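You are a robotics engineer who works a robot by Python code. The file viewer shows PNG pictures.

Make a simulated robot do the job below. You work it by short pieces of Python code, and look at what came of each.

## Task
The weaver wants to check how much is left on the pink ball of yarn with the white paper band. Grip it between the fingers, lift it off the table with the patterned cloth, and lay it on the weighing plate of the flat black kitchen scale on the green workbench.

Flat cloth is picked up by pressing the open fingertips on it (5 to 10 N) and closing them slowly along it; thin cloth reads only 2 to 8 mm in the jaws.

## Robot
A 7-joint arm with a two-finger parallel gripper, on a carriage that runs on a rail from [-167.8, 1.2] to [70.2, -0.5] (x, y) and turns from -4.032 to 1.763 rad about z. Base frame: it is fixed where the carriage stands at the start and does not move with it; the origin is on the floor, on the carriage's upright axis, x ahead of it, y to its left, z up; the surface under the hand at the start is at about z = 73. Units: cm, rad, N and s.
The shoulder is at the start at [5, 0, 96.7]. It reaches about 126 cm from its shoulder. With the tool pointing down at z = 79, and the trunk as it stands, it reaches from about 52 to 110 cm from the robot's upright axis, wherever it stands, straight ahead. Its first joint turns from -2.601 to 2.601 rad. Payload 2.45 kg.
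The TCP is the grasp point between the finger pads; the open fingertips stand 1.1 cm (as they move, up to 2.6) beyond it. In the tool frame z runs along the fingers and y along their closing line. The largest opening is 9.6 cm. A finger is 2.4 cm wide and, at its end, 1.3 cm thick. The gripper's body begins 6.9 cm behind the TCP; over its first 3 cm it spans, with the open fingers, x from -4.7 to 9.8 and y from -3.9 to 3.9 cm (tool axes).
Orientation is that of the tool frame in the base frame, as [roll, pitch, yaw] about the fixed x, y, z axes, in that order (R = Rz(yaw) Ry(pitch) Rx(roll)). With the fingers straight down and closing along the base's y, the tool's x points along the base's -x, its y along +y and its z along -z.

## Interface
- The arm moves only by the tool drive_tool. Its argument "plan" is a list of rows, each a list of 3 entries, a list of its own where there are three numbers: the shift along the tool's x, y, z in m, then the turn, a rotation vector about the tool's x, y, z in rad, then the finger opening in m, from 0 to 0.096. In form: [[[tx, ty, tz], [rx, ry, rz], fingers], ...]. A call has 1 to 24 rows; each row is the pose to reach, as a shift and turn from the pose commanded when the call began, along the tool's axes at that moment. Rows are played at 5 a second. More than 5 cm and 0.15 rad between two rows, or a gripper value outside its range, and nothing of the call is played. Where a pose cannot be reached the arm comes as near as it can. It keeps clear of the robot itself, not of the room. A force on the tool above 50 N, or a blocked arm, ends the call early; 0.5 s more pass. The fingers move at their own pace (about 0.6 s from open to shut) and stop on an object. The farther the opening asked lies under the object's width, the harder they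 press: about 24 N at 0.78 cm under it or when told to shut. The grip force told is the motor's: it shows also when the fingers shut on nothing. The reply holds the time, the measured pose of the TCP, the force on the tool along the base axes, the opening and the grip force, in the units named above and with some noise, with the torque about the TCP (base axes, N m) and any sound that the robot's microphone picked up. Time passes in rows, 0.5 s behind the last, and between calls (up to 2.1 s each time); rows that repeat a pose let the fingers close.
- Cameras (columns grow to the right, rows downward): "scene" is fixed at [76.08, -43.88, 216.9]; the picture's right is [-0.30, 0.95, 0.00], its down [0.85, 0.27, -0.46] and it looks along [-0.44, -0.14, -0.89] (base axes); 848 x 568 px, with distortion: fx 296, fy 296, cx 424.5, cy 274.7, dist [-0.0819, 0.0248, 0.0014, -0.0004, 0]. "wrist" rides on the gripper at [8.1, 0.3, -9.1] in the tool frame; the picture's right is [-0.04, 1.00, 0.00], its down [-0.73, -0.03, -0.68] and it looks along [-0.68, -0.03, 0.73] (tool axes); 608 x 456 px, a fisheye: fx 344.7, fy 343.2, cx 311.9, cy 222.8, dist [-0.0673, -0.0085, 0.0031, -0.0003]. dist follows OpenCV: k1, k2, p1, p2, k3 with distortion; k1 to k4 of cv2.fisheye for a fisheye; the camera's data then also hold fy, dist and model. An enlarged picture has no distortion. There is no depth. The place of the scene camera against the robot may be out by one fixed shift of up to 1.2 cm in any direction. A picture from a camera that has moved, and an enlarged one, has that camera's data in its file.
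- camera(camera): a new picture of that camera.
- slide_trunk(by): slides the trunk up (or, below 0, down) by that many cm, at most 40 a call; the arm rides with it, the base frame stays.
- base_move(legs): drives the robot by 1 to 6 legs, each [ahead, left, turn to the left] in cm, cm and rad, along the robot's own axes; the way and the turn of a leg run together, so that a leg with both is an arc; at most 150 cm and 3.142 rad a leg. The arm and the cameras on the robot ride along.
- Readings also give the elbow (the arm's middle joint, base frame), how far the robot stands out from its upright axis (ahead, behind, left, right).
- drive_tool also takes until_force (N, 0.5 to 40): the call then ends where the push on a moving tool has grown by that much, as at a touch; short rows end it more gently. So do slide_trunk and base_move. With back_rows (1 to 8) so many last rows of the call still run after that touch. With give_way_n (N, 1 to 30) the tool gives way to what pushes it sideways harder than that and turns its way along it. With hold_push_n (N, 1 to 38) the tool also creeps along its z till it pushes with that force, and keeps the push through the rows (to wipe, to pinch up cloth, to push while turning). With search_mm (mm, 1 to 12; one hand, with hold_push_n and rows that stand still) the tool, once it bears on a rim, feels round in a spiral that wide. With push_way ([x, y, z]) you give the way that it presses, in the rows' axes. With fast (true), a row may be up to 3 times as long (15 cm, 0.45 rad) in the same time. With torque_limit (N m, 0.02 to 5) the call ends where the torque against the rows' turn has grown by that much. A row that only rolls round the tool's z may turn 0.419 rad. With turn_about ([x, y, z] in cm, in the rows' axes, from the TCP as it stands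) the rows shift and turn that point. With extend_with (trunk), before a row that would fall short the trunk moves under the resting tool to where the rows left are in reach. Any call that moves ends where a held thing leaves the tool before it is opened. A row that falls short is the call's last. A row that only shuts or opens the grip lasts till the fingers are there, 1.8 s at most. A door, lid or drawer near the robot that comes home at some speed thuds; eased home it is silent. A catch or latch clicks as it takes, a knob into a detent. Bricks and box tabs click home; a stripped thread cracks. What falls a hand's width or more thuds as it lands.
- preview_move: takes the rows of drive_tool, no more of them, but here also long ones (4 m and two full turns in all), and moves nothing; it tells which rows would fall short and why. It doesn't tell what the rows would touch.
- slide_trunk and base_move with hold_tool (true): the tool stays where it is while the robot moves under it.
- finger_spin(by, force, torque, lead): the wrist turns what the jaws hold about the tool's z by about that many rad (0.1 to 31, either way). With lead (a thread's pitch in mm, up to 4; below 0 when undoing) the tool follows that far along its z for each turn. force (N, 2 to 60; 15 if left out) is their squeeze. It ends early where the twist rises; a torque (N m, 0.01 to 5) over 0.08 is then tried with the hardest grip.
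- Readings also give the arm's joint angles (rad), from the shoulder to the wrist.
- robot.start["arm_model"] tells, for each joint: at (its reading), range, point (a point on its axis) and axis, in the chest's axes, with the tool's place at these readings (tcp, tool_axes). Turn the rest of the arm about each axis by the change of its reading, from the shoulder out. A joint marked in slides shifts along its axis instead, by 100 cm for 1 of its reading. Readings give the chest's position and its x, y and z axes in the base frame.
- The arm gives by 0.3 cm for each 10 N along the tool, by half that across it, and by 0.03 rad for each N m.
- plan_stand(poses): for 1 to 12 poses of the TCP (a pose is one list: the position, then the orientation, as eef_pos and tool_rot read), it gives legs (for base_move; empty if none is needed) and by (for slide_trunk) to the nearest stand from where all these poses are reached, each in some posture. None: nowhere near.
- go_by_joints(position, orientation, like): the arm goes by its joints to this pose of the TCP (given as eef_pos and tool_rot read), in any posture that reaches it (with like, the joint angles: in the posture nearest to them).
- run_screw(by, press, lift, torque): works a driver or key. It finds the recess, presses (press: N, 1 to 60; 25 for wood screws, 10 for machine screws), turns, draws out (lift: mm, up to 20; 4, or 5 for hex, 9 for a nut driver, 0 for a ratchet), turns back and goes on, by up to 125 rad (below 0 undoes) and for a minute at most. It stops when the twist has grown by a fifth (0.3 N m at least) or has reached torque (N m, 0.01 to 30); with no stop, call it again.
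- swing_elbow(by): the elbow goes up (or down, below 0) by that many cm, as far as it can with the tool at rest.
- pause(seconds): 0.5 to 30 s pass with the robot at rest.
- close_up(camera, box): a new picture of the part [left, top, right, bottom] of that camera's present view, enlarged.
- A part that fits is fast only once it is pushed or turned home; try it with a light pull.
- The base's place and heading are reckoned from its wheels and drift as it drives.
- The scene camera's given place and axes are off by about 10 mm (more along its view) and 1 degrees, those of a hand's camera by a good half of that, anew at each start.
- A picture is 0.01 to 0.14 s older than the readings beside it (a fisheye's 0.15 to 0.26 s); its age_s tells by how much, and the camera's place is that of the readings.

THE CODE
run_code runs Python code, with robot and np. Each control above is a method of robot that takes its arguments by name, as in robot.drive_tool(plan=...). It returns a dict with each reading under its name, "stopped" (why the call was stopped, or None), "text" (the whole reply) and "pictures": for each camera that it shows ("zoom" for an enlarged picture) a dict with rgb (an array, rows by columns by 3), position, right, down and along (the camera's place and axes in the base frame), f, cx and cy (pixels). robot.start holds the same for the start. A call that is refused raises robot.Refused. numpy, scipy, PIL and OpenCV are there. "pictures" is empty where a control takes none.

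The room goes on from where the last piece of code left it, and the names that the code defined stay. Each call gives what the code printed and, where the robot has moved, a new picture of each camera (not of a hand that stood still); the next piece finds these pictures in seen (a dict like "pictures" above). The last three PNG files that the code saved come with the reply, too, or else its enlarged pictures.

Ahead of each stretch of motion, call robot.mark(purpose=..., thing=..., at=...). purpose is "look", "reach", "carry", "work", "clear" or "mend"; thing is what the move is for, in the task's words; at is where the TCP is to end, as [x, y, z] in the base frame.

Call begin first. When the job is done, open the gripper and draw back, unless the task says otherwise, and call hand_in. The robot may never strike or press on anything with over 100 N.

Request:
begin()

```text
The code runs in /workdir/runs/start0.
t: 0.0
eef_pos: [12.36, -90.49, 118.68]
tool_rot: [-3.131, -0.001, 3.142]
contact_force: [0.2, -0.1, 0.1]
moment: [-0.02, -0.01, 0.01]
finger_gap: 9.62
gripper_force: 0.1
joint angles: [1.489, 2.021, 0.272, 0.272, 0.0, -2.011, -1.489]
elbow: [11.53, -81.16, 136.16]
trunk travel left (down, up): [-47.2, 23.8]
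robot x, y, heading: [0.23, 0.26, 0.0]
stands out: [91.3, 188.9, 22.0, 97.5]
chest position: [-0.04, -0.02, 96.67]
chest axes: [[1.0, 0.0, 0.0], [0.0, 1.0, 0.0], [0.0, 0.0, 1.0]]
at 0 s; pictures: scene, wrist
```

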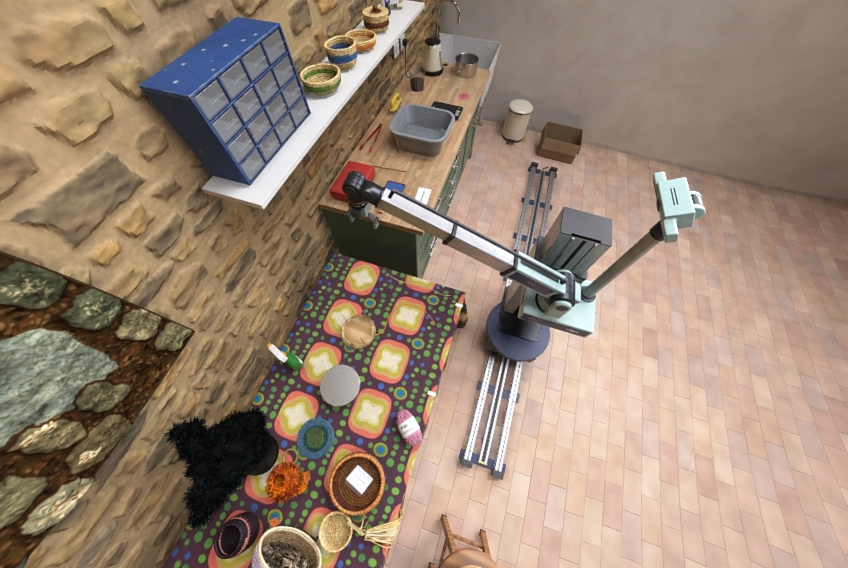

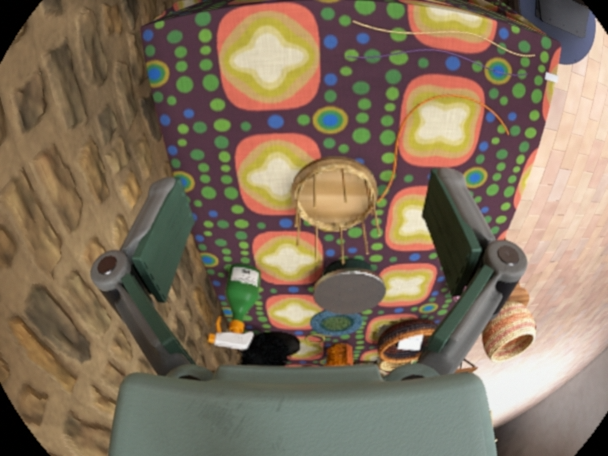

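```python
from PIL import Image
import cv2, json
print(robot.start.keys())
print(robot.start['arm_model'])
for k,v in robot.start['pictures'].items():
    print(k,{a:b for a,b in v.items() if a!='rgb'})
z1=robot.close_up(camera='scene',box=[360,380,470,470])
z2=robot.close_up(camera='scene',box=[380,50,520,160])
z3=robot.close_up(camera='scene',box=[300,0,720,340])
for z in (z1,z2,z3):
    print(z['text']); print({a:b for a,b in z['pictures']['zoom'].items() if a!='rgb'}, z['pictures']['zoom']['rgb'].shape)
```

```text
dict_keys(['stopped', 'text', 't', 'eef_pos', 'tool_rot', 'contact_force', 'moment', 'finger_gap', 'gripper_force', 'joint angles', 'elbow', 'trunk travel left (down, up)', 'robot x, y, heading', 'stands out', 'chest position', 'chest axes', 'pictures', 'arm_model'])
{'at': [1.48946, 2.02039, 0.27297, 0.27297, -0.00017, -2.00992, -1.48946], 'range': [[-2.56563, 2.56563], [0.66323, 2.40855], [0.0, 0.29671], [0.0, 0.29671], [-2.86234, 2.86234], [-2.00713, 2.00713], [-3.00197, 3.00197]], 'point': [[5.0, 0.0, -13.0], [5.0, 0.0, 0.0], [9.49, -55.03, 26.65], [11.63, -81.33, 39.38], [11.63, -81.33, 39.38], [12.36, -90.31, 43.73], [12.37, -90.38, 37.23]], 'axis': [[0.0, 0.0, -1.0], [-0.9967, -0.0813, 0.0], [0.0732, -0.8976, 0.4346], [0.0732, -0.8976, 0.4346], [0.0732, -0.8976, 0.4346], [-0.9967, -0.0812, 0.0001], [0.0008, -0.0104, -0.9999]], 'slides': [False, False, True, True, False, False, False], 'tcp': [12.38, -90.54, 22.07], 'tool_axes': [[-1.0, 0.0, -0.0008], [0.0, 0.9999, -0.0104], [0.0008, -0.0104, -0.9999]]}
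scene {'position': array([ 76.08, -43.88, 216.9 ]), 'right': array([-0.2991,  0.9542,  0.    ]), 'down': array([ 0.8463,  0.2653, -0.4619]), 'along': array([-0.4407, -0.1382, -0.8869]), 'f': 296.0, 'cx': 424.5, 'cy': 274.7, 'fy': 296.0, 'dist': array([-0.0819,  0.0248,  0.0014, -0.0004,  0.    ]), 'model': 'radial', 'age_s': 0.055}
wrist {'position': array([  4.35, -90.05, 127.73]), 'right': array([ 0.0396,  0.9991, -0.0103]), 'down': array([ 0.7326, -0.0221,  0.6803]), 'along': array([ 0.6795, -0.0345, -0.7328]), 'f': 344.7, 'cx': 311.9, 'cy': 222.8, 'fy': 343.2, 'dist': array([-0.0673, -0.0085,  0.0031, -0.0003]), 'model': 'fisheye', 'age_s': 0.189}
5.98 times; it has an f, cx and cy of its own
{'position': array([ 76.08, -43.88, 216.9 ]), 'right': array([-0.2991,  0.9542,  0.    ]), 'down': array([ 0.8463,  0.2653, -0.4619]), 'along': array([-0.4407, -0.1382, -0.8869]), 'f': 1770.4, 'cx': 482.6, 'cy': -635.6, 'age_s': 0.055} (572, 848, 3)
4.74 times; it has an f, cx and cy of its own
{'position': array([ 76.08, -43.88, 216.9 ]), 'right': array([-0.2991,  0.9542,  0.    ]), 'down': array([ 0.8463,  0.2653, -0.4619]), 'along': array([-0.4407, -0.1382, -0.8869]), 'f': 1403.8, 'cx': 295.6, 'cy': 1123.6, 'age_s': 0.055} (572, 848, 3)
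1.57 times; it has an f, cx and cy of its own
{'position': array([ 76.08, -43.88, 216.9 ]), 'right': array([-0.2991,  0.9542,  0.    ]), 'down': array([ 0.8463,  0.2653, -0.4619]), 'along': array([-0.4407, -0.1382, -0.8869]), 'f': 465.0, 'cx': 279.7, 'cy': 463.1, 'age_s': 0.055} (572, 848, 3)
at 0 s; pictures: 002_zoom.png, 003_zoom.png, 004_zoom.png
```

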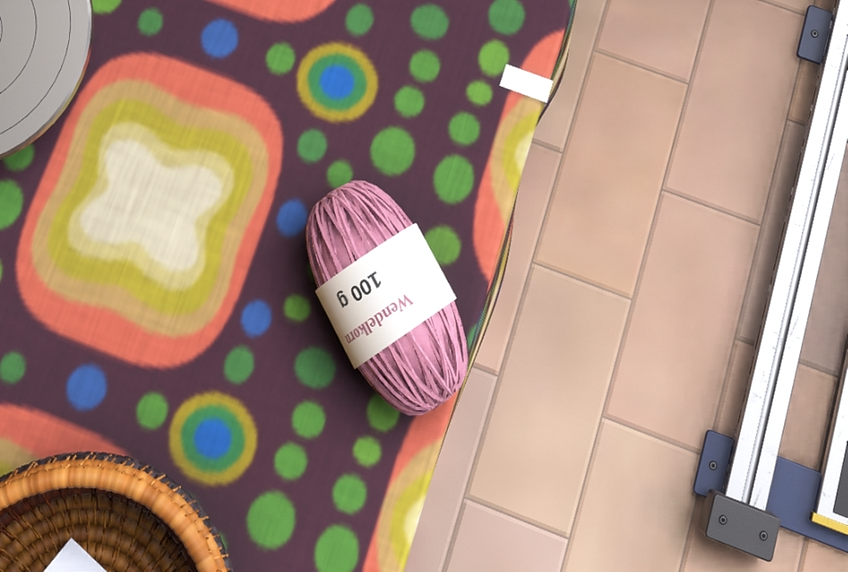

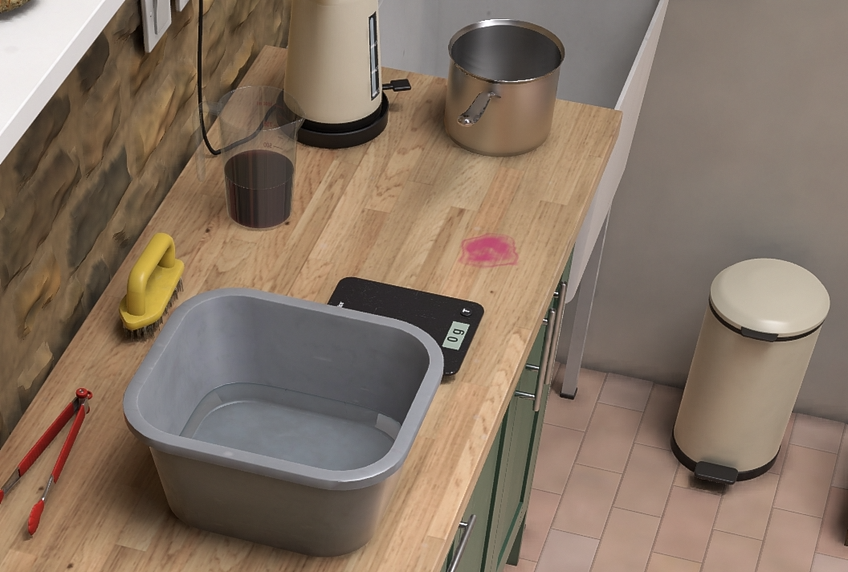

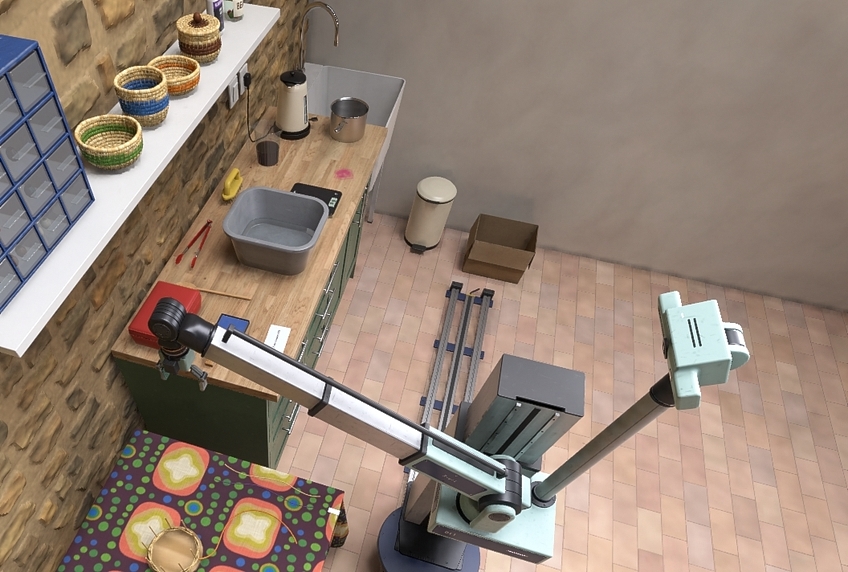

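```python
from scipy.spatial.transform import Rotation as Ro
def ray(p,u,v):
    f=p['f']; fy=p.get('fy',f)
    K=np.array([[f,0,p['cx']],[0,fy,p['cy']],[0,0,1.]])
    pt=np.array([[[u,v]]],float)
    if 'dist' in p and p.get('model')=='fisheye':
        x,y=cv2.fisheye.undistortPoints(pt,K,np.array(p['dist'],float))[0,0]
    elif 'dist' in p:
        x,y=cv2.undistortPointsIter(pt,K,np.array(p['dist'],float),None,None,(3,100,1e-9))[0,0]
    else:
        x,y=(u-p['cx'])/f,(v-p['cy'])/fy
    d=p['right']*x+p['down']*y+p['along']
    return np.array(p['position'],float),d/np.linalg.norm(d)
def onz(p,u,v,z):
    o,d=ray(p,u,v); return o+d*(z-o[2])/d[2]
def proj(p,P):
    P=np.atleast_2d(np.array(P,float))-p['position']
    c=np.stack([P@p['right'],P@p['down'],P@p['along']],1)
    f=p['f']; fy=p.get('fy',f)
    K=np.array([[f,0,p['cx']],[0,fy,p['cy']],[0,0,1.]])
    if p.get('model')=='fisheye':
        return cv2.fisheye.projectPoints(c[None],np.zeros(3),np.zeros(3),K,np.array(p['dist'],float))[0][0]
    return cv2.projectPoints(c,np.zeros(3),np.zeros(3),K,np.array(p.get('dist',np.zeros(5)),float))[0][:,0]
def tri(rs):
    A=np.zeros((3,3));b=np.zeros(3)
    for o,d in rs:
        M=np.eye(3)-np.outer(d,d);A+=M;b+=M@o
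    P=np.linalg.solve(A,b)
    return P,[np.linalg.norm(np.cross(P-o,d)) for o,d in rs]
np.set_printoptions(precision=3,suppress=True)
Z1,Z2,Z3=[z['pictures']['zoom'] for z in (z1,z2,z3)]
S0=robot.start['pictures']['scene'];W0=robot.start['pictures']['wrist']
for n,(u,v) in dict(end1=(340,185),end2=(435,411),b1=(316,291),b2=(416,223),b3=(456,298),b4=(355,369),c=(386,297)).items():
    print(n,onz(Z1,u,v,76.5))
for z in (85,90,92):
  print(z)
  for n,(u,v) in dict(s1=(343,276),s2=(486,304),s3=(456,378),edge_far=(622,111),edge_near=(444,571),back=(266,46),tubb=(350,556),tubb2=(185,525)).items():
    print(' ',n,onz(Z2,u,v,z))
  for n,(u,v) in dict(c1=(277,396),c2=(112,350)).items(): print(' ',n,onz(Z3,u,v,z))
print('rail',onz(S0,482,470,2),onz(S0,543,168,2))
z4=robot.close_up(camera='scene',box=[310,160,470,320])
z5=robot.close_up(camera='scene',box=[250,240,480,470])
z6=robot.close_up(camera='scene',box=[450,150,730,400])
Z4,Z5,Z6=[z['pictures']['zoom'] for z in (z4,z5,z6)]
```

```text
end1 [ 72.976 -55.623  76.5  ]
end2 [ 84.268 -44.73   76.5  ]
b1 [ 79.86  -54.969  76.5  ]
b2 [ 73.677 -49.622  76.5  ]
b3 [ 77.332 -45.449  76.5  ]
b4 [ 83.544 -50.775  76.5  ]
c [ 78.742 -50.155  76.5  ]
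85
  s1 [-132.567 -101.621   85.   ]
  s2 [-132.357  -78.857   85.   ]
  s3 [-113.96   -78.847   85.   ]
  edge_far [-190.88   -69.536   85.   ]
  edge_near [-74.599 -70.4    85.   ]
  back [-192.521 -133.569   85.   ]
  tubb [-73.592 -83.158  85.   ]
  tubb2 [ -72.657 -106.3     85.   ]
  c1 [-14.145 -73.15   85.   ]
  c2 [ -15.651 -137.005   85.   ]
90
  s1 [-124.658  -99.433   90.   ]
  s2 [-124.456  -77.531   90.   ]
  s3 [-106.757  -77.521   90.   ]
  edge_far [-180.76   -68.564   90.   ]
  edge_near [-68.888 -69.395  90.   ]
  back [-182.339 -130.169   90.   ]
  tubb [-67.918 -81.669  90.   ]
  tubb2 [ -67.019 -103.934   90.   ]
  c1 [-10.725 -72.041  90.   ]
  c2 [ -12.174 -133.475   90.   ]
92
  s1 [-121.494  -98.557   92.   ]
  s2 [-121.295  -77.001   92.   ]
  s3 [-103.875  -76.991   92.   ]
  edge_far [-176.713  -68.175   92.   ]
  edge_near [-66.603 -68.992  92.   ]
  back [-178.266 -128.809   92.   ]
  tubb [-65.649 -81.074  92.   ]
  tubb2 [ -64.763 -102.987   92.   ]
  c1 [ -9.357 -71.597  92.   ]
  c2 [ -10.783 -132.063   92.   ]
rail [89.694 -1.926  2.   ] [-186.923    2.704    2.   ]
at 0 s; pictures: 005_zoom.png, 006_zoom.png, 007_zoom.png
```

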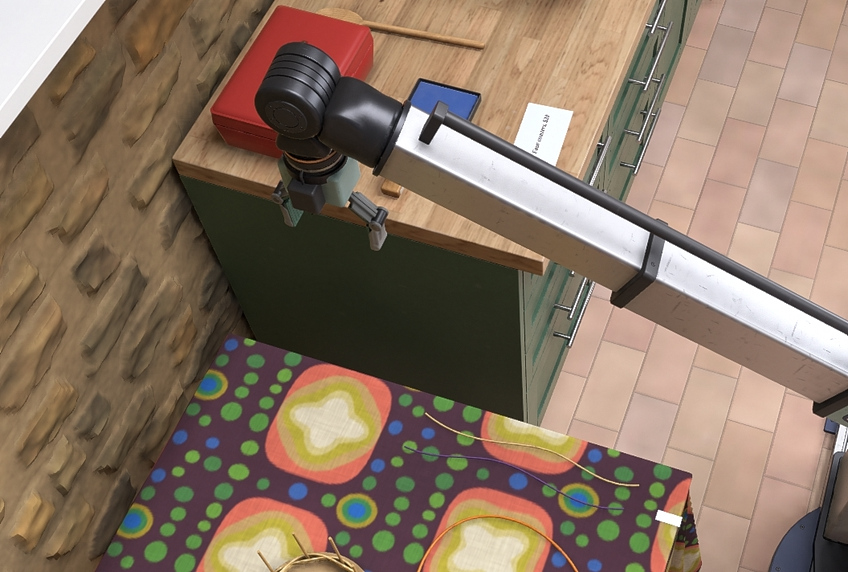

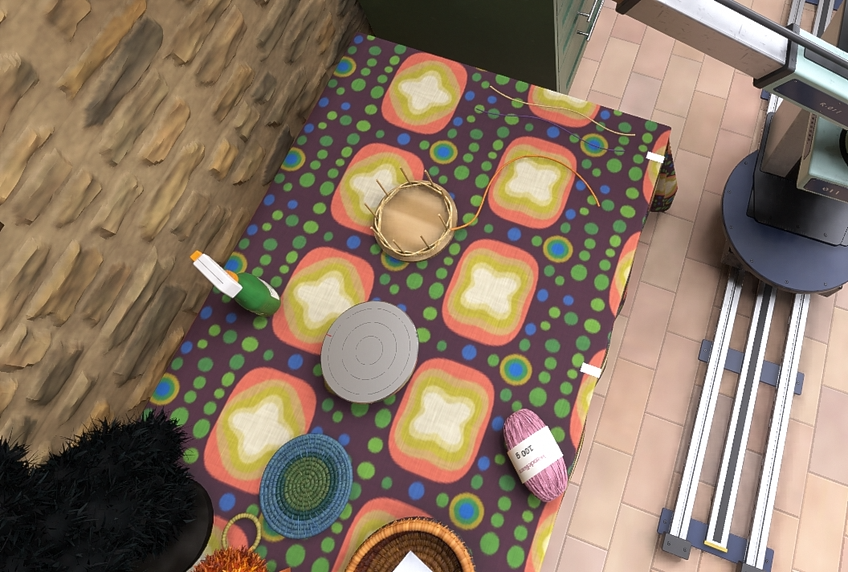

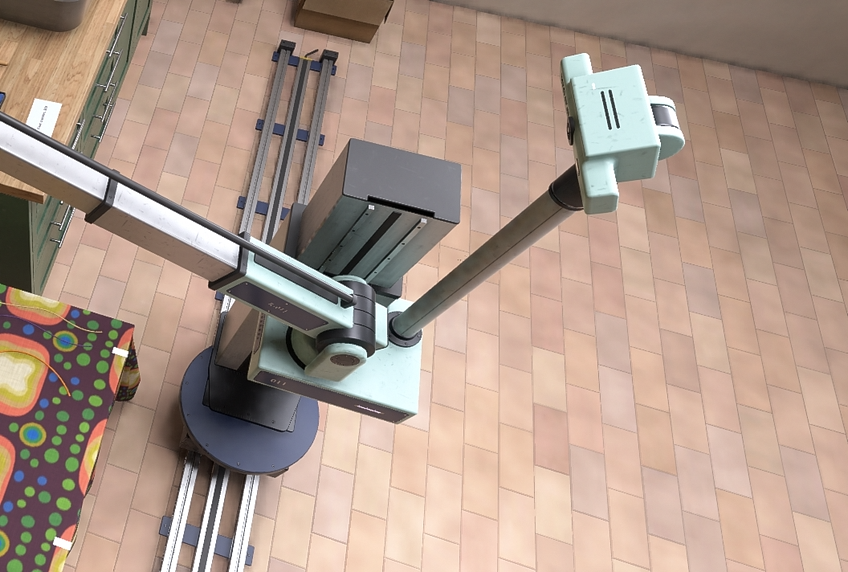

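```python
def ony(p,u,v,y):
    o,d=ray(p,u,v); return o+d*(y-o[1])/d[1]
pairs={'dot1':((330,120),(443,152)),'dot2':((499,71),(594,146)),'dot3':((156,74),(343,67)),'dot4':((476,177),(557,249)),'clip':((551,77),(655,157)),'flower':((268,59),(424,93))}
for n,(a,b) in pairs.items():
    print(n,onz(W0,*a,73),onz(Z5,*b,73),tri([ray(W0,*a),ray(Z5,*b)]))
P=ony(S0,201,189,-134);print('shelf wall',P,'outer',onz(S0,265,205,P[2]),onz(S0,425,4,P[2]))
print('table back',onz(Z5,358,35,73),'front',onz(Z5,668,128,73),onz(Z1,408,571,73))
print('yarn in wrist',proj(W0,[[78.7,-50.2,76.5]]))
def Rm(r): return Ro.from_euler('xyz',r).as_matrix()
R0=Rm(robot.start['tool_rot']);p0=np.array(robot.start['eef_pos'])
print('tips',proj(Z4,[p0+R0@[0,5.4,1.1],p0+R0@[0,-5.4,1.1]]))
zw=robot.close_up(camera='wrist',box=[380,230,540,380])
z7=robot.close_up(camera='scene',box=[410,85,480,135]);Z7=z7['pictures']['zoom']
```

```text
dot1 [ 30.621 -88.493  73.   ] [ 29.05  -88.709  73.   ] (array([ 29.688, -88.359,  74.748]), [np.float64(0.2027534238668034), np.float64(0.2027534238668173)])
dot2 [ 18.72  -57.502  73.   ] [ 17.744 -57.403  73.   ] (array([ 18.307, -57.588,  73.657]), [np.float64(0.3754441255204899), np.float64(0.375444125520503)])
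dot3 [  18.325 -118.692   73.   ] [  16.204 -119.198   73.   ] (array([  17.551, -117.305,   76.134]), [np.float64(0.2242779300688833), np.float64(0.22427793006884864)])
dot4 [ 42.928 -57.552  73.   ] [ 41.952 -58.126  73.   ] (array([ 42.216, -58.076,  73.965]), [np.float64(0.0576790228967851), np.float64(0.057679022896775144)])
clip [ 17.385 -44.242  73.   ] [ 16.236 -43.892  73.   ] (array([ 16.908, -44.203,  73.492]), [np.float64(0.5327833896454673), np.float64(0.5327833896454712)])
flower [ 18.606 -98.284  73.   ] [ 16.841 -98.418  73.   ] (array([ 17.891, -97.712,  75.435]), [np.float64(0.2150661634894041), np.float64(0.21506616348938792)])
shelf wall [  33.36  -134.     147.872] outer [  33.29  -108.975  147.872] [-123.224 -106.003  147.872]
table back [   7.154 -119.657   73.   ] front [  8.623 -42.837  73.   ] [ 93.885 -43.592  73.   ]
yarn in wrist [[466.823 289.567]]
tips [[376.034 250.463]
 [291.49  227.823]]
at 0 s; pictures: 008_zoom.png, 009_zoom.png
```

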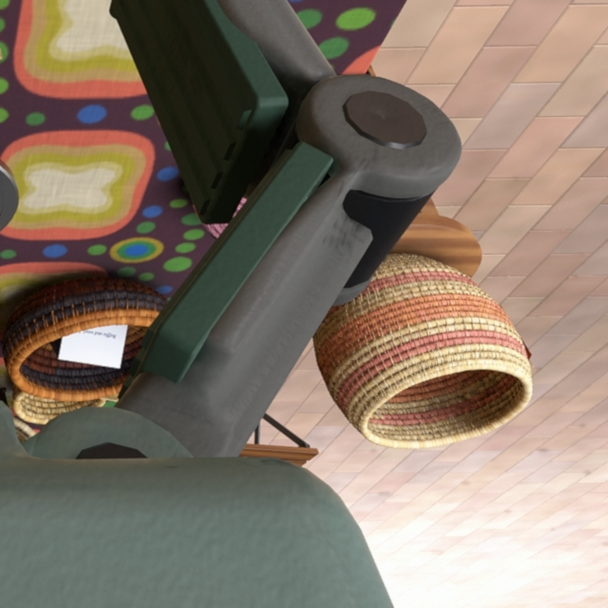

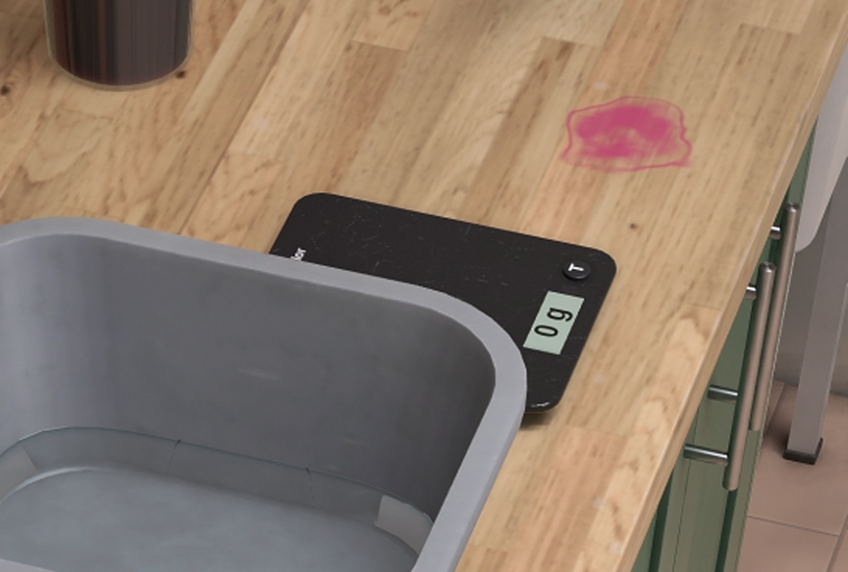

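```python
from scipy.spatial.transform import Slerp
from math import comb
def Rdown(yaw): return Ro.from_euler('z',yaw).as_matrix()@np.diag([-1.,1,-1])
def bez(C,n=400):
    C=np.array(C,float);k=len(C)-1;t=np.linspace(0,1,n)[:,None]
    return sum(comb(k,i)*t**i*(1-t)**(k-i)*C[i] for i in range(k+1))
def prof(n,a=0.3):
    t=np.linspace(0,1,2001);v=np.minimum(1,np.minimum(t,1-t)/a);v=0.5-0.5*np.cos(np.pi*v)+0.12
    s=np.cumsum(v);s-=s[0];s/=s[-1]
    return np.interp(np.arange(1,n+1)/n,t,s)
def mkrows(p_from,R_from,curve,R_to,n,g,a=0.3):
    L=np.r_[0,np.cumsum(np.linalg.norm(np.diff(curve,axis=0),axis=1))]
    s=prof(n,a)
    P=np.stack([np.interp(s*L[-1],L,curve[:,i]) for i in range(3)],1)
    rv=Ro.from_matrix(R_from.T@R_to).as_rotvec()
    gs=np.broadcast_to(g,(n,))
    rows=[[list(map(float,R_from.T@(P[i]-p_from)/100)),list(map(float,rv*s[i])),float(gs[i])] for i in range(n)]
    return rows,P
print('turntable',tri([ray(W0,349,291),ray(Z5,370,352)]))
yaw1=np.radians(44)
p1=np.array([77.6,-51.5,88.5]);R1=Rdown(yaw1)
rows,P=mkrows(p0,R0,bez([p0,[42,-80,114],[71,-58,110],p1]),R1,24,0.096,a=0.22)
print(P, np.linalg.norm(np.diff(np.vstack([p0,P]),axis=0),axis=1).max())
print(robot.preview_move(plan=rows)['text'])
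```

```text
turntable (array([ 71.899, -84.383,  79.417]), [np.float64(0.0825176062730063), np.float64(0.0825176062729939)])
[[ 12.91  -90.294 118.593]
 [ 14.057 -89.877 118.413]
 [ 16.18  -89.074 118.078]
 [ 19.311 -87.823 117.583]
 [ 23.124 -86.193 116.967]
 [ 27.099 -84.376 116.3  ]
 [ 31.029 -82.468 115.602]
 [ 34.91  -80.478 114.859]
 [ 38.74  -78.415 114.06 ]
 [ 42.518 -76.286 113.187]
 [ 46.241 -74.098 112.223]
 [ 49.902 -71.86  111.15 ]
 [ 53.496 -69.579 109.942]
 [ 57.01  -67.267 108.574]
 [ 60.429 -64.936 107.01 ]
 [ 63.73  -62.606 105.211]
 [ 66.879 -60.301 103.13 ]
 [ 69.828 -58.06  100.713]
 [ 72.506 -55.94   97.91 ]
 [ 74.712 -54.108  94.865]
 [ 76.208 -52.801  92.113]
 [ 77.043 -52.036  90.135]
 [ 77.43  -51.666  89.036]
 [ 77.6   -51.5    88.5  ]] 4.423925983161612
every row is in reach
at 0 s; pictures: scene, wrist
```

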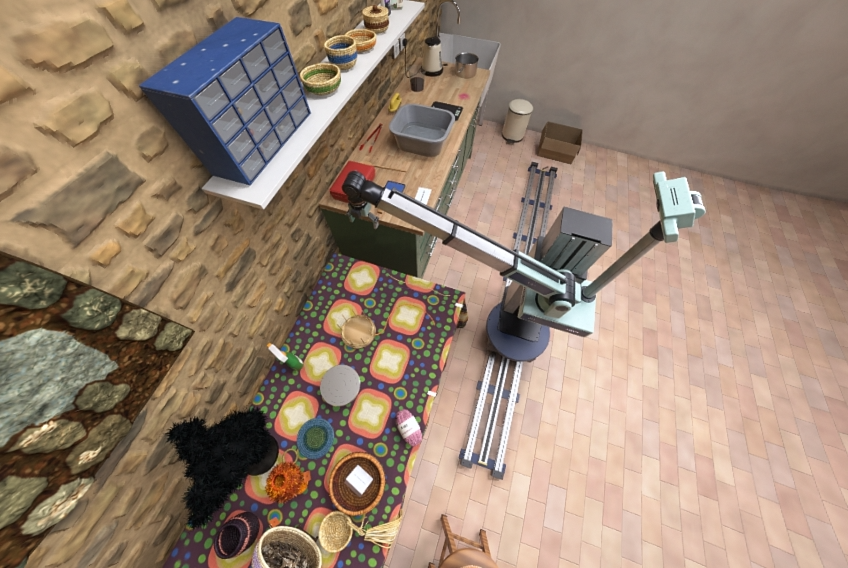

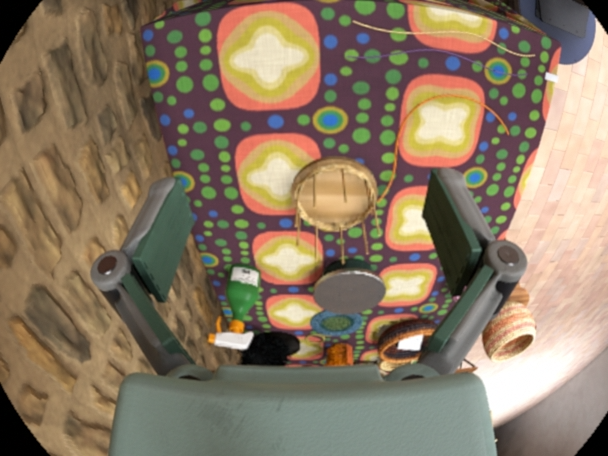

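```python
robot.mark(purpose='reach',thing='pink ball of yarn with the white paper band',at=list(map(float,p1)))
r1=robot.drive_tool(plan=rows)
print(r1['text'])
```

```text
t: 5.3
eef_pos: [77.71, -51.66, 88.76]
tool_rot: [-3.14, 0.002, -2.378]
contact_force: [-0.4, 0.3, 0.5]
moment: [-0.01, 0.0, -0.02]
finger_gap: 9.62
gripper_force: 0.1
joint angles: [0.618, 1.724, 0.22, 0.22, 0.002, -1.723, -1.382]
elbow: [69.65, -45.96, 108.91]
joints allow a turn about the tool's z of: [4.363, -1.571]
trunk travel left (down, up): [-47.2, 23.8]
robot x, y, heading: [0.23, 0.26, 0.0]
stands out: [91.3, 188.9, 22.0, 59.6]
chest position: [-0.04, -0.02, 96.67]
chest axes: [[1.0, 0.0, 0.0], [0.0, 1.0, 0.0], [0.0, 0.0, 1.0]]
at 5 s; pictures: scene, wrist
```

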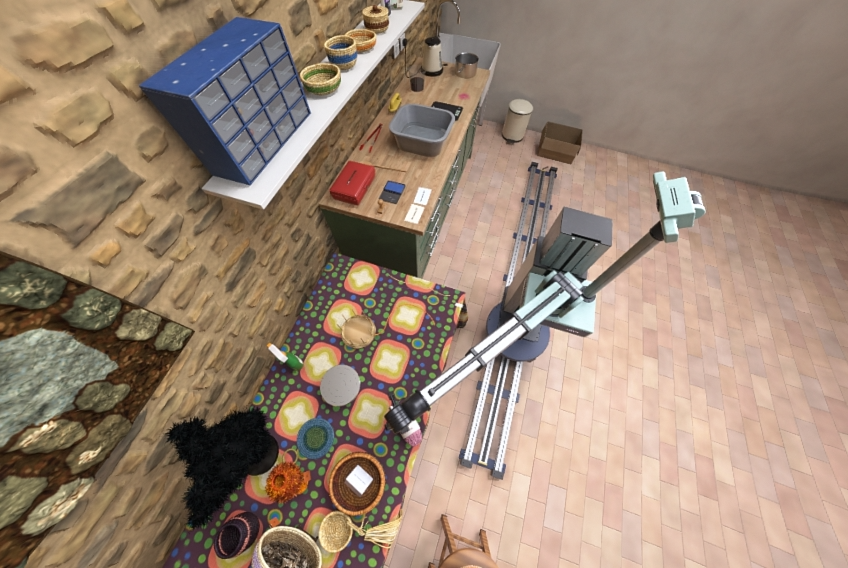

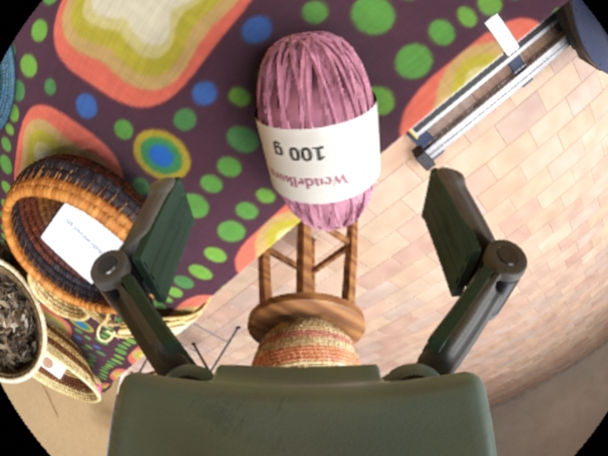

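```python
c=robot.camera(camera='wrist');W1=c['pictures']['wrist'];print(c['text']);print(c.keys())
print({a:b for a,b in W1.items() if a!='rgb'})
pairs={'ring':((158,157),(212,438)),'b1':((204,93),(256,318)),'b2':((257,29),(292,217)),'b3':((87,105),(86,386)),'g':((413,61),(454,178)),'g2':((372,14),(392,151)),'g3':((239,96),(298,307))}
for n,(a,b) in pairs.items():
    print(n,onz(W1,*a,73),onz(Z1,*b,73),tri([ray(W1,*a),ray(Z1,*b)]))
pairs={'g':((277,148),(344,297)),'0':((307,154),(366,284)),'W':((341,179),(406,301))}
for n,(a,b) in pairs.items():
    print(n,tri([ray(W1,*a),ray(Z1,*b)]))
zw=robot.close_up(camera='wrist',box=[140,10,480,260]);ZW1=zw['pictures']['zoom']
print({a:b for a,b in ZW1.items() if a!='rgb'},ZW1['rgb'].shape)
Image.fromarray(W1['rgb']).crop((140,10,480,260)).resize((1360,1000),Image.BICUBIC).save('w1.png')
Image.fromarray(ZW1['rgb']).save('zw1.png')
```

```text
taken
dict_keys(['stopped', 'text', 'taken', 'pictures'])
{'position': array([ 71.65, -56.95,  97.71]), 'right': array([-0.664,  0.748,  0.001]), 'down': array([0.548, 0.486, 0.68 ]), 'along': array([ 0.509,  0.452, -0.733]), 'f': 344.7, 'cx': 311.9, 'cy': 222.8, 'fy': 343.2, 'dist': array([-0.067, -0.009,  0.003, -0.   ]), 'model': 'fisheye', 'age_s': 0.198}
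ring [ 91.942 -57.571  73.   ] [ 90.658 -59.067  73.   ] (array([ 90.366, -58.18 ,  75.086]), [np.float64(0.6674771873600653), np.float64(0.6674771873600702)])
b1 [ 83.996 -57.265  73.   ] [ 82.85  -58.759  73.   ] (array([ 82.578, -57.826,  76.146]), [np.float64(0.6163429787583278), np.float64(0.6163429787583109)])
b2 [ 77.289 -57.143  73.   ] [ 75.959 -58.559  73.   ] (array([ 75.814, -57.456,  80.167]), [np.float64(0.3999890962937699), np.float64(0.3999890962937682)])
b3 [ 91.378 -66.673  73.   ] [ 90.384 -68.69   73.   ] (array([ 90.632, -67.509,  73.669]), [np.float64(1.1016683871506363), np.float64(1.101668387150613)])
g [ 71.379 -47.067  73.   ] [ 69.934 -48.029  73.   ] (array([ 70.724, -48.007,  75.504]), [np.float64(0.6845389245272059), np.float64(0.684538924527231)])
g2 [ 70.975 -51.895  73.   ] [ 69.574 -52.992  73.   ] (array([ 70.436, -52.753,  77.44 ]), [np.float64(0.6618158329147537), np.float64(0.6618158329147643)])
g3 [ 82.509 -54.82   73.   ] [ 81.298 -56.131  73.   ] (array([ 81.019, -55.475,  76.749]), [np.float64(0.3647705996017986), np.float64(0.3647705996017905)])
g (array([ 79.421, -52.503,  82.702]), [np.float64(0.07710065030714011), np.float64(0.07710065030717984)])
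0 (array([ 78.284, -51.37 ,  83.489]), [np.float64(0.003143196521664043), np.float64(0.003143196521661951)])
W (array([ 78.541, -48.593,  82.693]), [np.float64(0.11618733776020512), np.float64(0.11618733776020612)])
{'position': array([ 71.65, -56.95,  97.71]), 'right': array([-0.664,  0.748,  0.001]), 'down': array([0.548, 0.486, 0.68 ]), 'along': array([ 0.509,  0.452, -0.733]), 'f': 443.3, 'cx': 308.4, 'cy': 468.8, 'age_s': 0.198} (608, 608, 3)
at 5 s; pictures: w1.png, zw1.png
```

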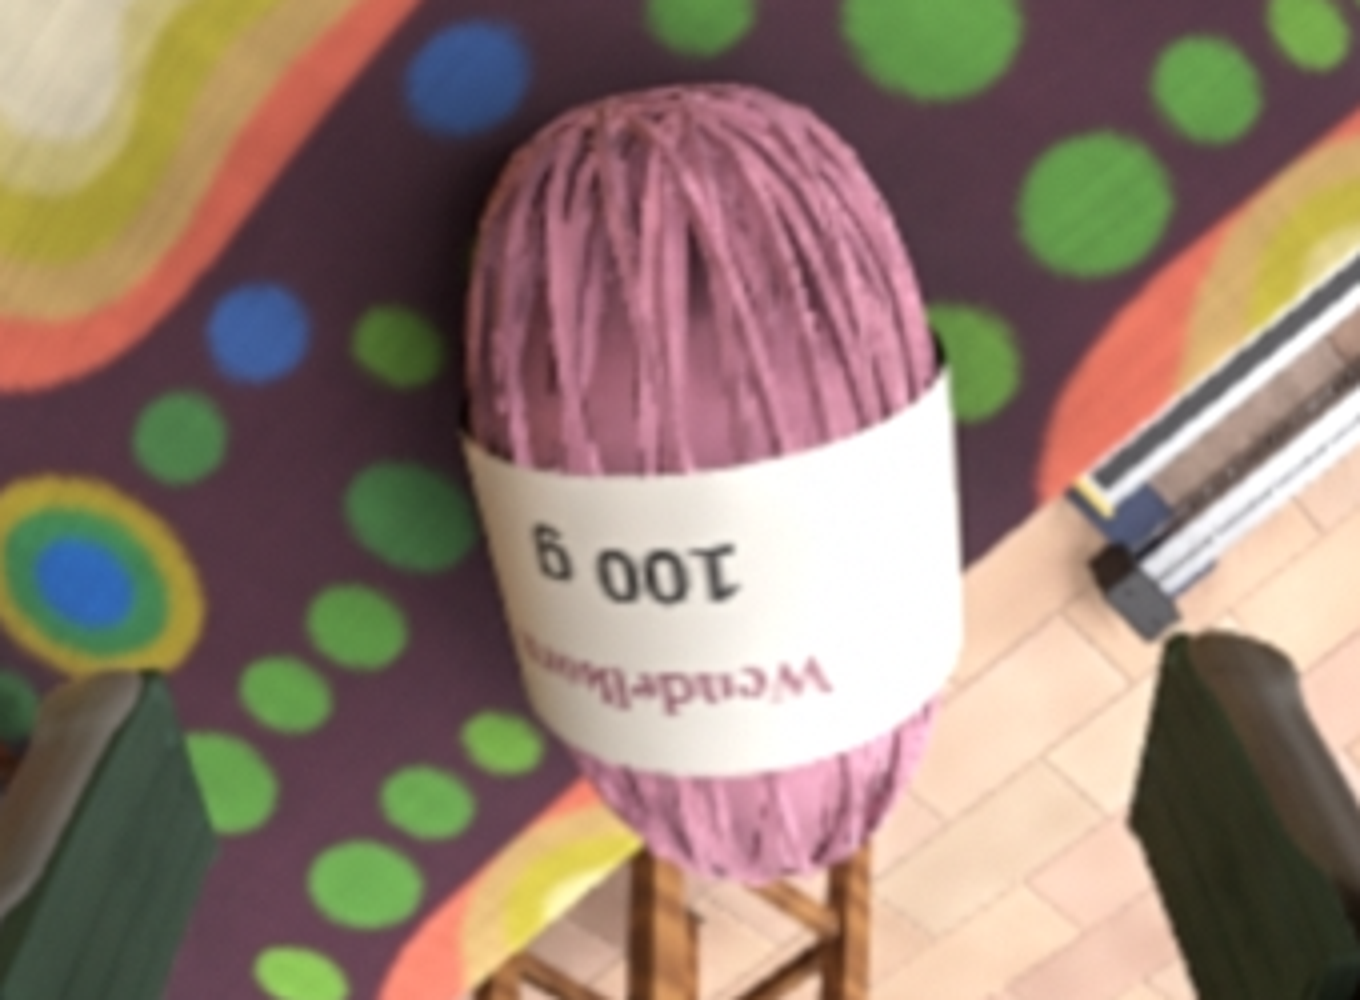

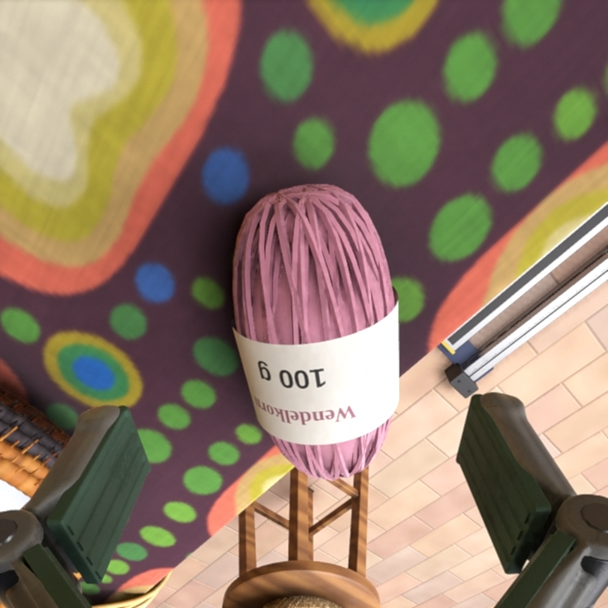

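```python
pc=np.array(r1['eef_pos']);Rc=Rm(r1['tool_rot'])
print('cam then',r1['pictures']['wrist']['position'] if r1['pictures'] else None)
pc=W1['position']-Rc@np.array([8.1,0.3,-9.1]);print('tcp from cam',pc)
def T(P): return Rc.T@(np.array(P)-pc)
for zc in (76.5,77,77.5):
    q=[onz(ZW1,*a,zc+0.7) for a in [(232,329),(257,417),(398,305),(400,400)]]
    print(zc,[T(a) for a in q],np.mean(q,0))
    e=[onz(ZW1,*a,zc) for a in [(311,184),(337,480)]];print('  ends',[T(a) for a in e])
for zt in (80,81):
    print('band top',[T(onz(ZW1,*a,zt)) for a in [(319,342),(329,444)]])
print('scene est',T([80.05,-48.85,77]))
# pad tip corners
pts=[pc+Rc@np.array([sx*1.1,sy*4.81,1.1]) for sy in(-1,1) for sx in (1,-1)]
print(proj(ZW1,pts))
for a in [(125,406),(149,462),(473,395),(457,456)]: print(T(onz(ZW1,*a,pc[2]-1.1)))
```

```text
cam then None
tcp from cam [ 77.732 -51.563  88.627]
76.5 [array([-1.436, -3.757, 11.436]), array([-6.753, -3.155, 11.445]), array([-0.549,  4.226, 11.421]), array([-5.905,  4.866, 11.431])] [ 80.028 -48.635  77.2  ]
  ends [array([ 4.341,  0.304, 12.118]), array([-12.631,   1.466,  12.15 ])]
77 [array([-1.204, -3.658, 10.935]), array([-6.391, -3.071, 10.944]), array([-0.339,  4.13 , 10.921]), array([-5.563,  4.755, 10.93 ])] [ 79.824 -48.838  77.7  ]
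  ends [array([ 4.43 ,  0.304, 11.617]), array([-12.142,   1.439,  11.649])]
77.5 [array([-0.971, -3.559, 10.434]), array([-6.029, -2.987, 10.444]), array([-0.128,  4.034, 10.421]), array([-5.222,  4.643, 10.43 ])] [ 79.62  -49.041  78.2  ]
  ends [array([ 4.519,  0.304, 11.117]), array([-11.653,   1.411,  11.148])]
band top [array([-0.865,  0.45 ,  8.628]), array([-6.584,  0.844,  8.639])]
band top [array([-0.359,  0.441,  7.627]), array([-5.755,  0.813,  7.637])]
scene est [-3.528  0.375 11.633]
[[134.087 409.99 ]
 [155.538 467.967]
 [482.098 398.594]
 [465.782 458.819]]
[ 1.239 -5.025  1.106]
[-0.852 -4.95   1.11 ]
[1.233 4.532 1.09 ]
[-0.969  4.516  1.095]
at 5 s; pictures: none, as the robot has not moved
```

```python
pg=pc+Rc@np.array([-3.35,0.84,0]);pg[2]=76.5
Rg=Rdown(np.radians(49.5))
rows,P=mkrows(pc,Rc,bez([pc,[pg[0],pg[1],86.5],[pg[0],pg[1],85],[pg[0],pg[1],83],pg]),Rg,11,0.096,a=0.3)
rv=Ro.from_matrix(Rc.T@Rg).as_rotvec()
for i,r in enumerate(rows): r[1]=list(map(float,rv*min(1,prof(11)[i]/0.55)))
print(pg,P)
robot.mark(purpose='reach',thing='pink ball of yarn with the white paper band',at=list(map(float,pg)))
r2=robot.drive_tool(plan=rows)
print(r2['text'])
if r2['stopped'] is None and np.linalg.norm(r2['contact_force'])<4:
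    r3=robot.drive_tool(plan=[[[0,0,0],[0,0,0],0.069]])
    print(r3['text'])
```

```text
[ 79.571 -48.64   76.5  ] [[ 77.861 -51.357  88.474]
 [ 78.224 -50.781  88.009]
 [ 78.804 -49.858  87.062]
 [ 79.289 -49.087  85.675]
 [ 79.496 -48.758  84.056]
 [ 79.554 -48.666  82.389]
 [ 79.568 -48.644  80.718]
 [ 79.57  -48.64   79.05 ]
 [ 79.571 -48.64   77.607]
 [ 79.571 -48.64   76.786]
 [ 79.571 -48.64   76.5  ]]
t: 7.9
eef_pos: [79.61, -48.67, 76.64]
tool_rot: [3.141, 0.001, -2.275]
contact_force: [0.8, -0.2, 0.2]
moment: [-0.02, 0.01, -0.02]
finger_gap: 9.62
gripper_force: 0.1
joint angles: [0.579, 1.588, 0.215, 0.215, 0.0, -1.588, -1.447]
elbow: [70.77, -43.24, 98.31]
joints allow a turn about the tool's z of: [4.363, -1.571]
trunk travel left (down, up): [-47.2, 23.8]
robot x, y, heading: [0.23, 0.26, 0.0]
stands out: [91.3, 188.9, 22.0, 57.4]
chest position: [-0.04, -0.02, 96.67]
chest axes: [[1.0, 0.0, 0.0], [0.0, 1.0, 0.0], [0.0, 0.0, 1.0]]
t: 8.8
eef_pos: [79.42, -48.69, 76.82]
tool_rot: [-3.14, 0.003, -2.275]
contact_force: [0.3, -0.5, 4.9]
mean force: [-0.02, -0.3, 2.5]
moment: [0.05, -0.05, 0.0]
finger_gap: 7.07
gripper_force: 4.4
joint angles: [0.579, 1.59, 0.215, 0.215, 0.0, -1.59, -1.447]
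elbow: [71.17, -43.17, 98.53]
joints allow a turn about the tool's z of: [4.363, -1.571]
trunk travel left (down, up): [-47.2, 23.8]
robot x, y, heading: [0.23, 0.26, 0.0]
stands out: [91.3, 188.9, 22.0, 57.4]
chest position: [-0.07, 0.0, 96.67]
chest axes: [[1.0, 0.0, 0.0004], [0.0, 1.0, -0.0002], [-0.0004, 0.0002, 1.0]]
at 9 s; pictures: scene, wrist
```

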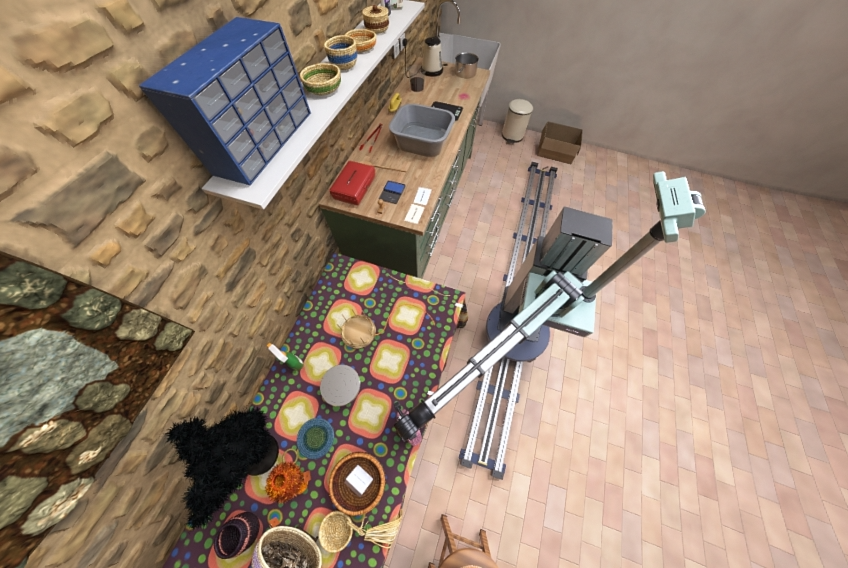

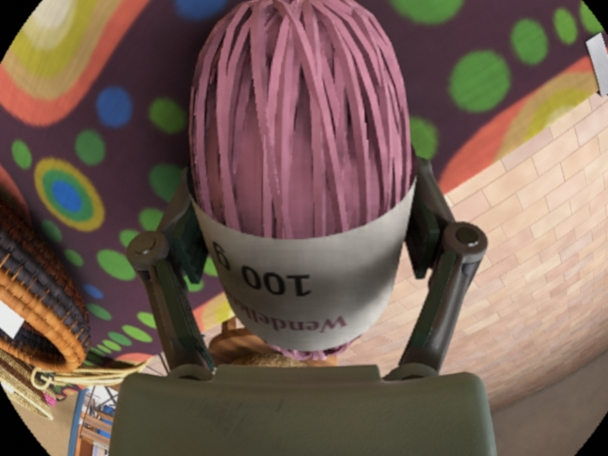

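```python
F=onz(Z2,514,564,0);print('bench far foot',F,' top at that x:',[ (lambda o,d:o+d*(x-o[0])/d[0])(*ray(Z2,622,111)) for x in (F[0],F[0]-3,F[0]-6)])
for zb in (88,90,92):
    b=onz(Z2,265,546,zb);print('tub base near edge',b)
    for h in (12,14,16):
        print('  rim',zb+h,[onz(Z2,*a,zb+h) for a in [(250,462),(425,415),(320,303),(150,355)]])
print('box',onz(S0,560,160,0),'bin',onz(S0,514,142,0))
pc=np.array([79.58,-48.66,76.6]);Rc=Rm(r2['tool_rot'])
pk=np.array([33,-65.,107.]);Rk=Rdown(0)
rows,P=mkrows(pc,Rc,bez([pc,pc+[0,0,16],pc+[0,0,31],[52,-64,107],pk]),Rk,22,0.060,a=0.28)
rv=Ro.from_matrix(Rc.T@Rk).as_rotvec();s=prof(22,0.28)
for i,r in enumerate(rows):
    u=np.clip((s[i]-0.06)/0.94,0,1);u=0.5*u+0.5*(3*u*u-2*u**3)
    r[1]=list(map(float,rv*u))
print(P,np.linalg.norm(np.diff(np.vstack([pc,P]),axis=0),axis=1).max())
print(robot.preview_move(plan=rows)['text'])
```

```text
bench far foot [-178.419  -73.356    0.   ]  top at that x: [array([-178.419,  -68.339,   91.157]), array([-181.419,  -68.627,   89.675]), array([-184.419,  -68.915,   88.192])]
tub base near edge [-68.644 -93.483  88.   ]
  rim 100 [array([-68.879, -95.277, 100.   ]), array([-84.042, -76.811, 100.   ]), array([-102.163,  -96.314,  100.   ]), array([ -84.894, -114.393,  100.   ])]
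  rim 102 [array([-66.399, -94.398, 102.   ]), array([-81.303, -76.247, 102.   ]), array([-99.114, -95.417, 102.   ]), array([ -82.14 , -113.186,  102.   ])]
  rim 104 [array([-63.919, -93.518, 104.   ]), array([-78.563, -75.684, 104.   ]), array([-96.064, -94.519, 104.   ]), array([ -79.386, -111.98 ,  104.   ])]
tub base near edge [-66.398 -92.713  90.   ]
  rim 102 [array([-66.399, -94.398, 102.   ]), array([-81.303, -76.247, 102.   ]), array([-99.114, -95.417, 102.   ]), array([ -82.14 , -113.186,  102.   ])]
  rim 104 [array([-63.919, -93.518, 104.   ]), array([-78.563, -75.684, 104.   ]), array([-96.064, -94.519, 104.   ]), array([ -79.386, -111.98 ,  104.   ])]
  rim 106 [array([-61.439, -92.639, 106.   ]), array([-75.824, -75.12 , 106.   ]), array([-93.015, -93.622, 106.   ]), array([ -76.632, -110.774,  106.   ])]
tub base near edge [-64.153 -91.943  92.   ]
  rim 104 [array([-63.919, -93.518, 104.   ]), array([-78.563, -75.684, 104.   ]), array([-96.064, -94.519, 104.   ]), array([ -79.386, -111.98 ,  104.   ])]
  rim 106 [array([-61.439, -92.639, 106.   ]), array([-75.824, -75.12 , 106.   ]), array([-93.015, -93.622, 106.   ]), array([ -76.632, -110.774,  106.   ])]
  rim 108 [array([-58.959, -91.76 , 108.   ]), array([-73.084, -74.557, 108.   ]), array([-89.965, -92.725, 108.   ]), array([ -73.878, -109.567,  108.   ])]
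box [-208.077   19.695   -0.   ] bin [-220.658  -32.424    0.   ]
[[ 79.58  -48.66   77.126]
 [ 79.579 -48.661  78.108]
 [ 79.565 -48.668  79.88 ]
 [ 79.491 -48.709  82.576]
 [ 79.217 -48.857  86.085]
 [ 78.505 -49.234  90.039]
 [ 77.136 -49.943  93.894]
 [ 75.014 -51.01   97.297]
 [ 72.226 -52.364 100.059]
 [ 68.982 -53.88  102.165]
 [ 65.463 -55.453 103.722]
 [ 61.78  -57.017 104.854]
 [ 57.993 -58.533 105.664]
 [ 54.132 -59.973 106.228]
 [ 50.213 -61.313 106.604]
 [ 46.241 -62.525 106.834]
 [ 42.339 -63.545 106.952]
 [ 38.899 -64.27  106.994]
 [ 36.245 -64.692 107.002]
 [ 34.494 -64.891 107.001]
 [ 33.523 -64.969 107.   ]
 [ 33.    -65.    107.   ]] 4.159358891405137
every row is in reach
at 9 s; pictures: scene, wrist
```

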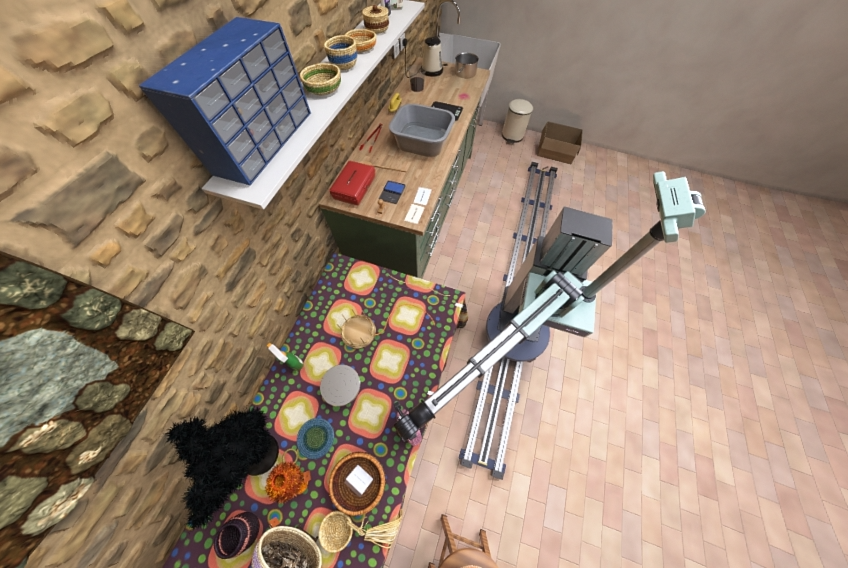

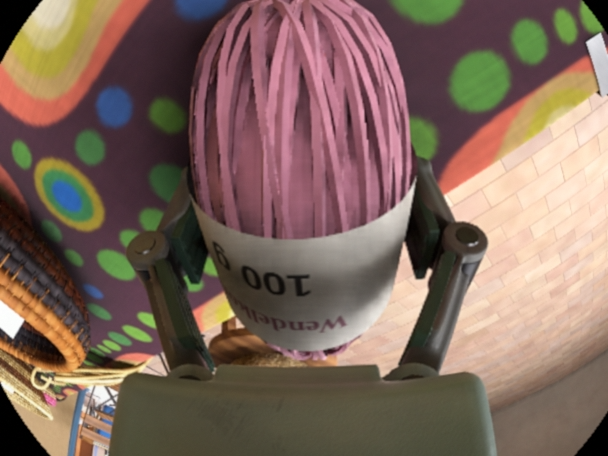

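```python
G=0.061
r4=robot.drive_tool(plan=[[[0,0,0],[0,0,0],G]])
print(r4['finger_gap'],r4['gripper_force'],r4['contact_force'],r4['eef_pos'])
if r4['gripper_force']>7:
    for r in rows: r[2]=G
    robot.mark(purpose='carry',thing='pink ball of yarn with the white paper band',at=list(map(float,pk)))
    r5=robot.drive_tool(plan=rows)
    print(r5['text'])
```

```text
6.29 5.6 [-0.1, 0.2, 6.9] [79.48, -48.72, 76.97]
at 10 s; pictures: scene, wrist
```

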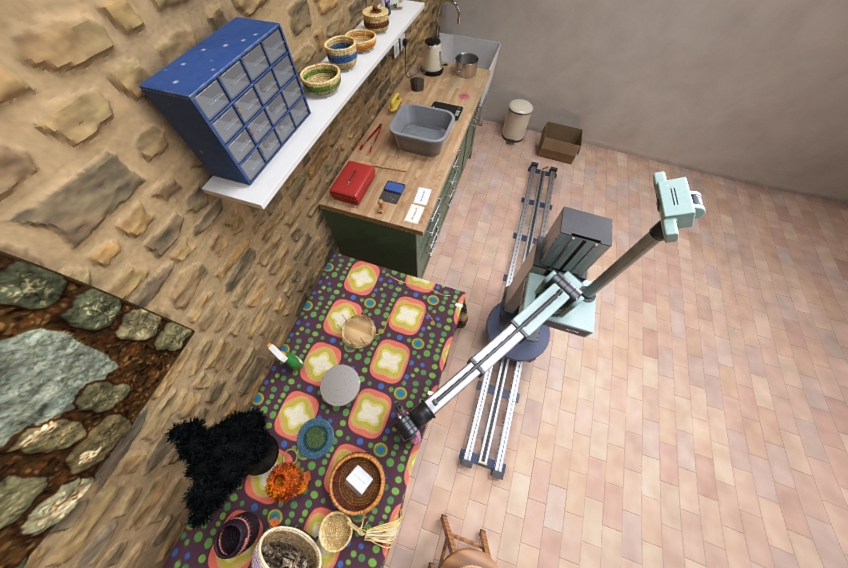

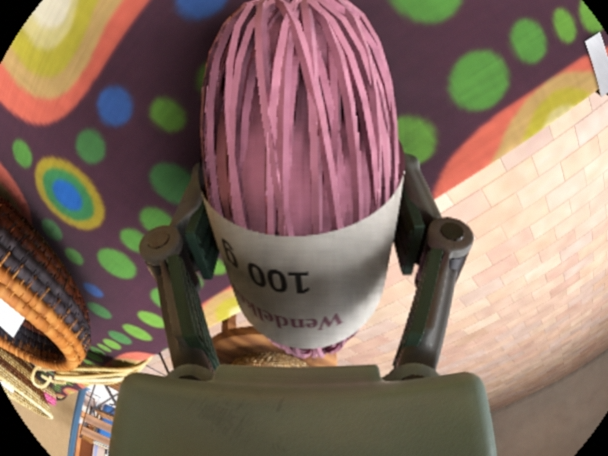

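```python
for r in rows: r[2]=G
robot.mark(purpose='carry',thing='pink ball of yarn with the white paper band',at=list(map(float,pk)))
r5=robot.drive_tool(plan=rows)
print(r5['text'])
```

```text
t: 14.6
eef_pos: [32.96, -64.87, 106.95]
tool_rot: [-3.138, 0.001, -3.141]
contact_force: [-0.2, 0.6, -1.2]
moment: [0.0, -0.02, 0.02]
finger_gap: 6.23
gripper_force: 3.4
joint angles: [1.164, 1.995, 0.157, 0.157, -0.002, -1.991, -1.166]
elbow: [29.44, -56.51, 124.57]
joints allow a turn about the tool's z of: [4.189, -1.745]
trunk travel left (down, up): [-47.2, 23.8]
robot x, y, heading: [0.23, 0.26, 0.0]
stands out: [91.3, 188.9, 22.0, 70.2]
chest position: [-0.04, -0.02, 96.67]
chest axes: [[1.0, 0.0, 0.0], [0.0, 1.0, 0.0], [0.0, 0.0, 1.0]]
at 15 s; pictures: scene, wrist
```

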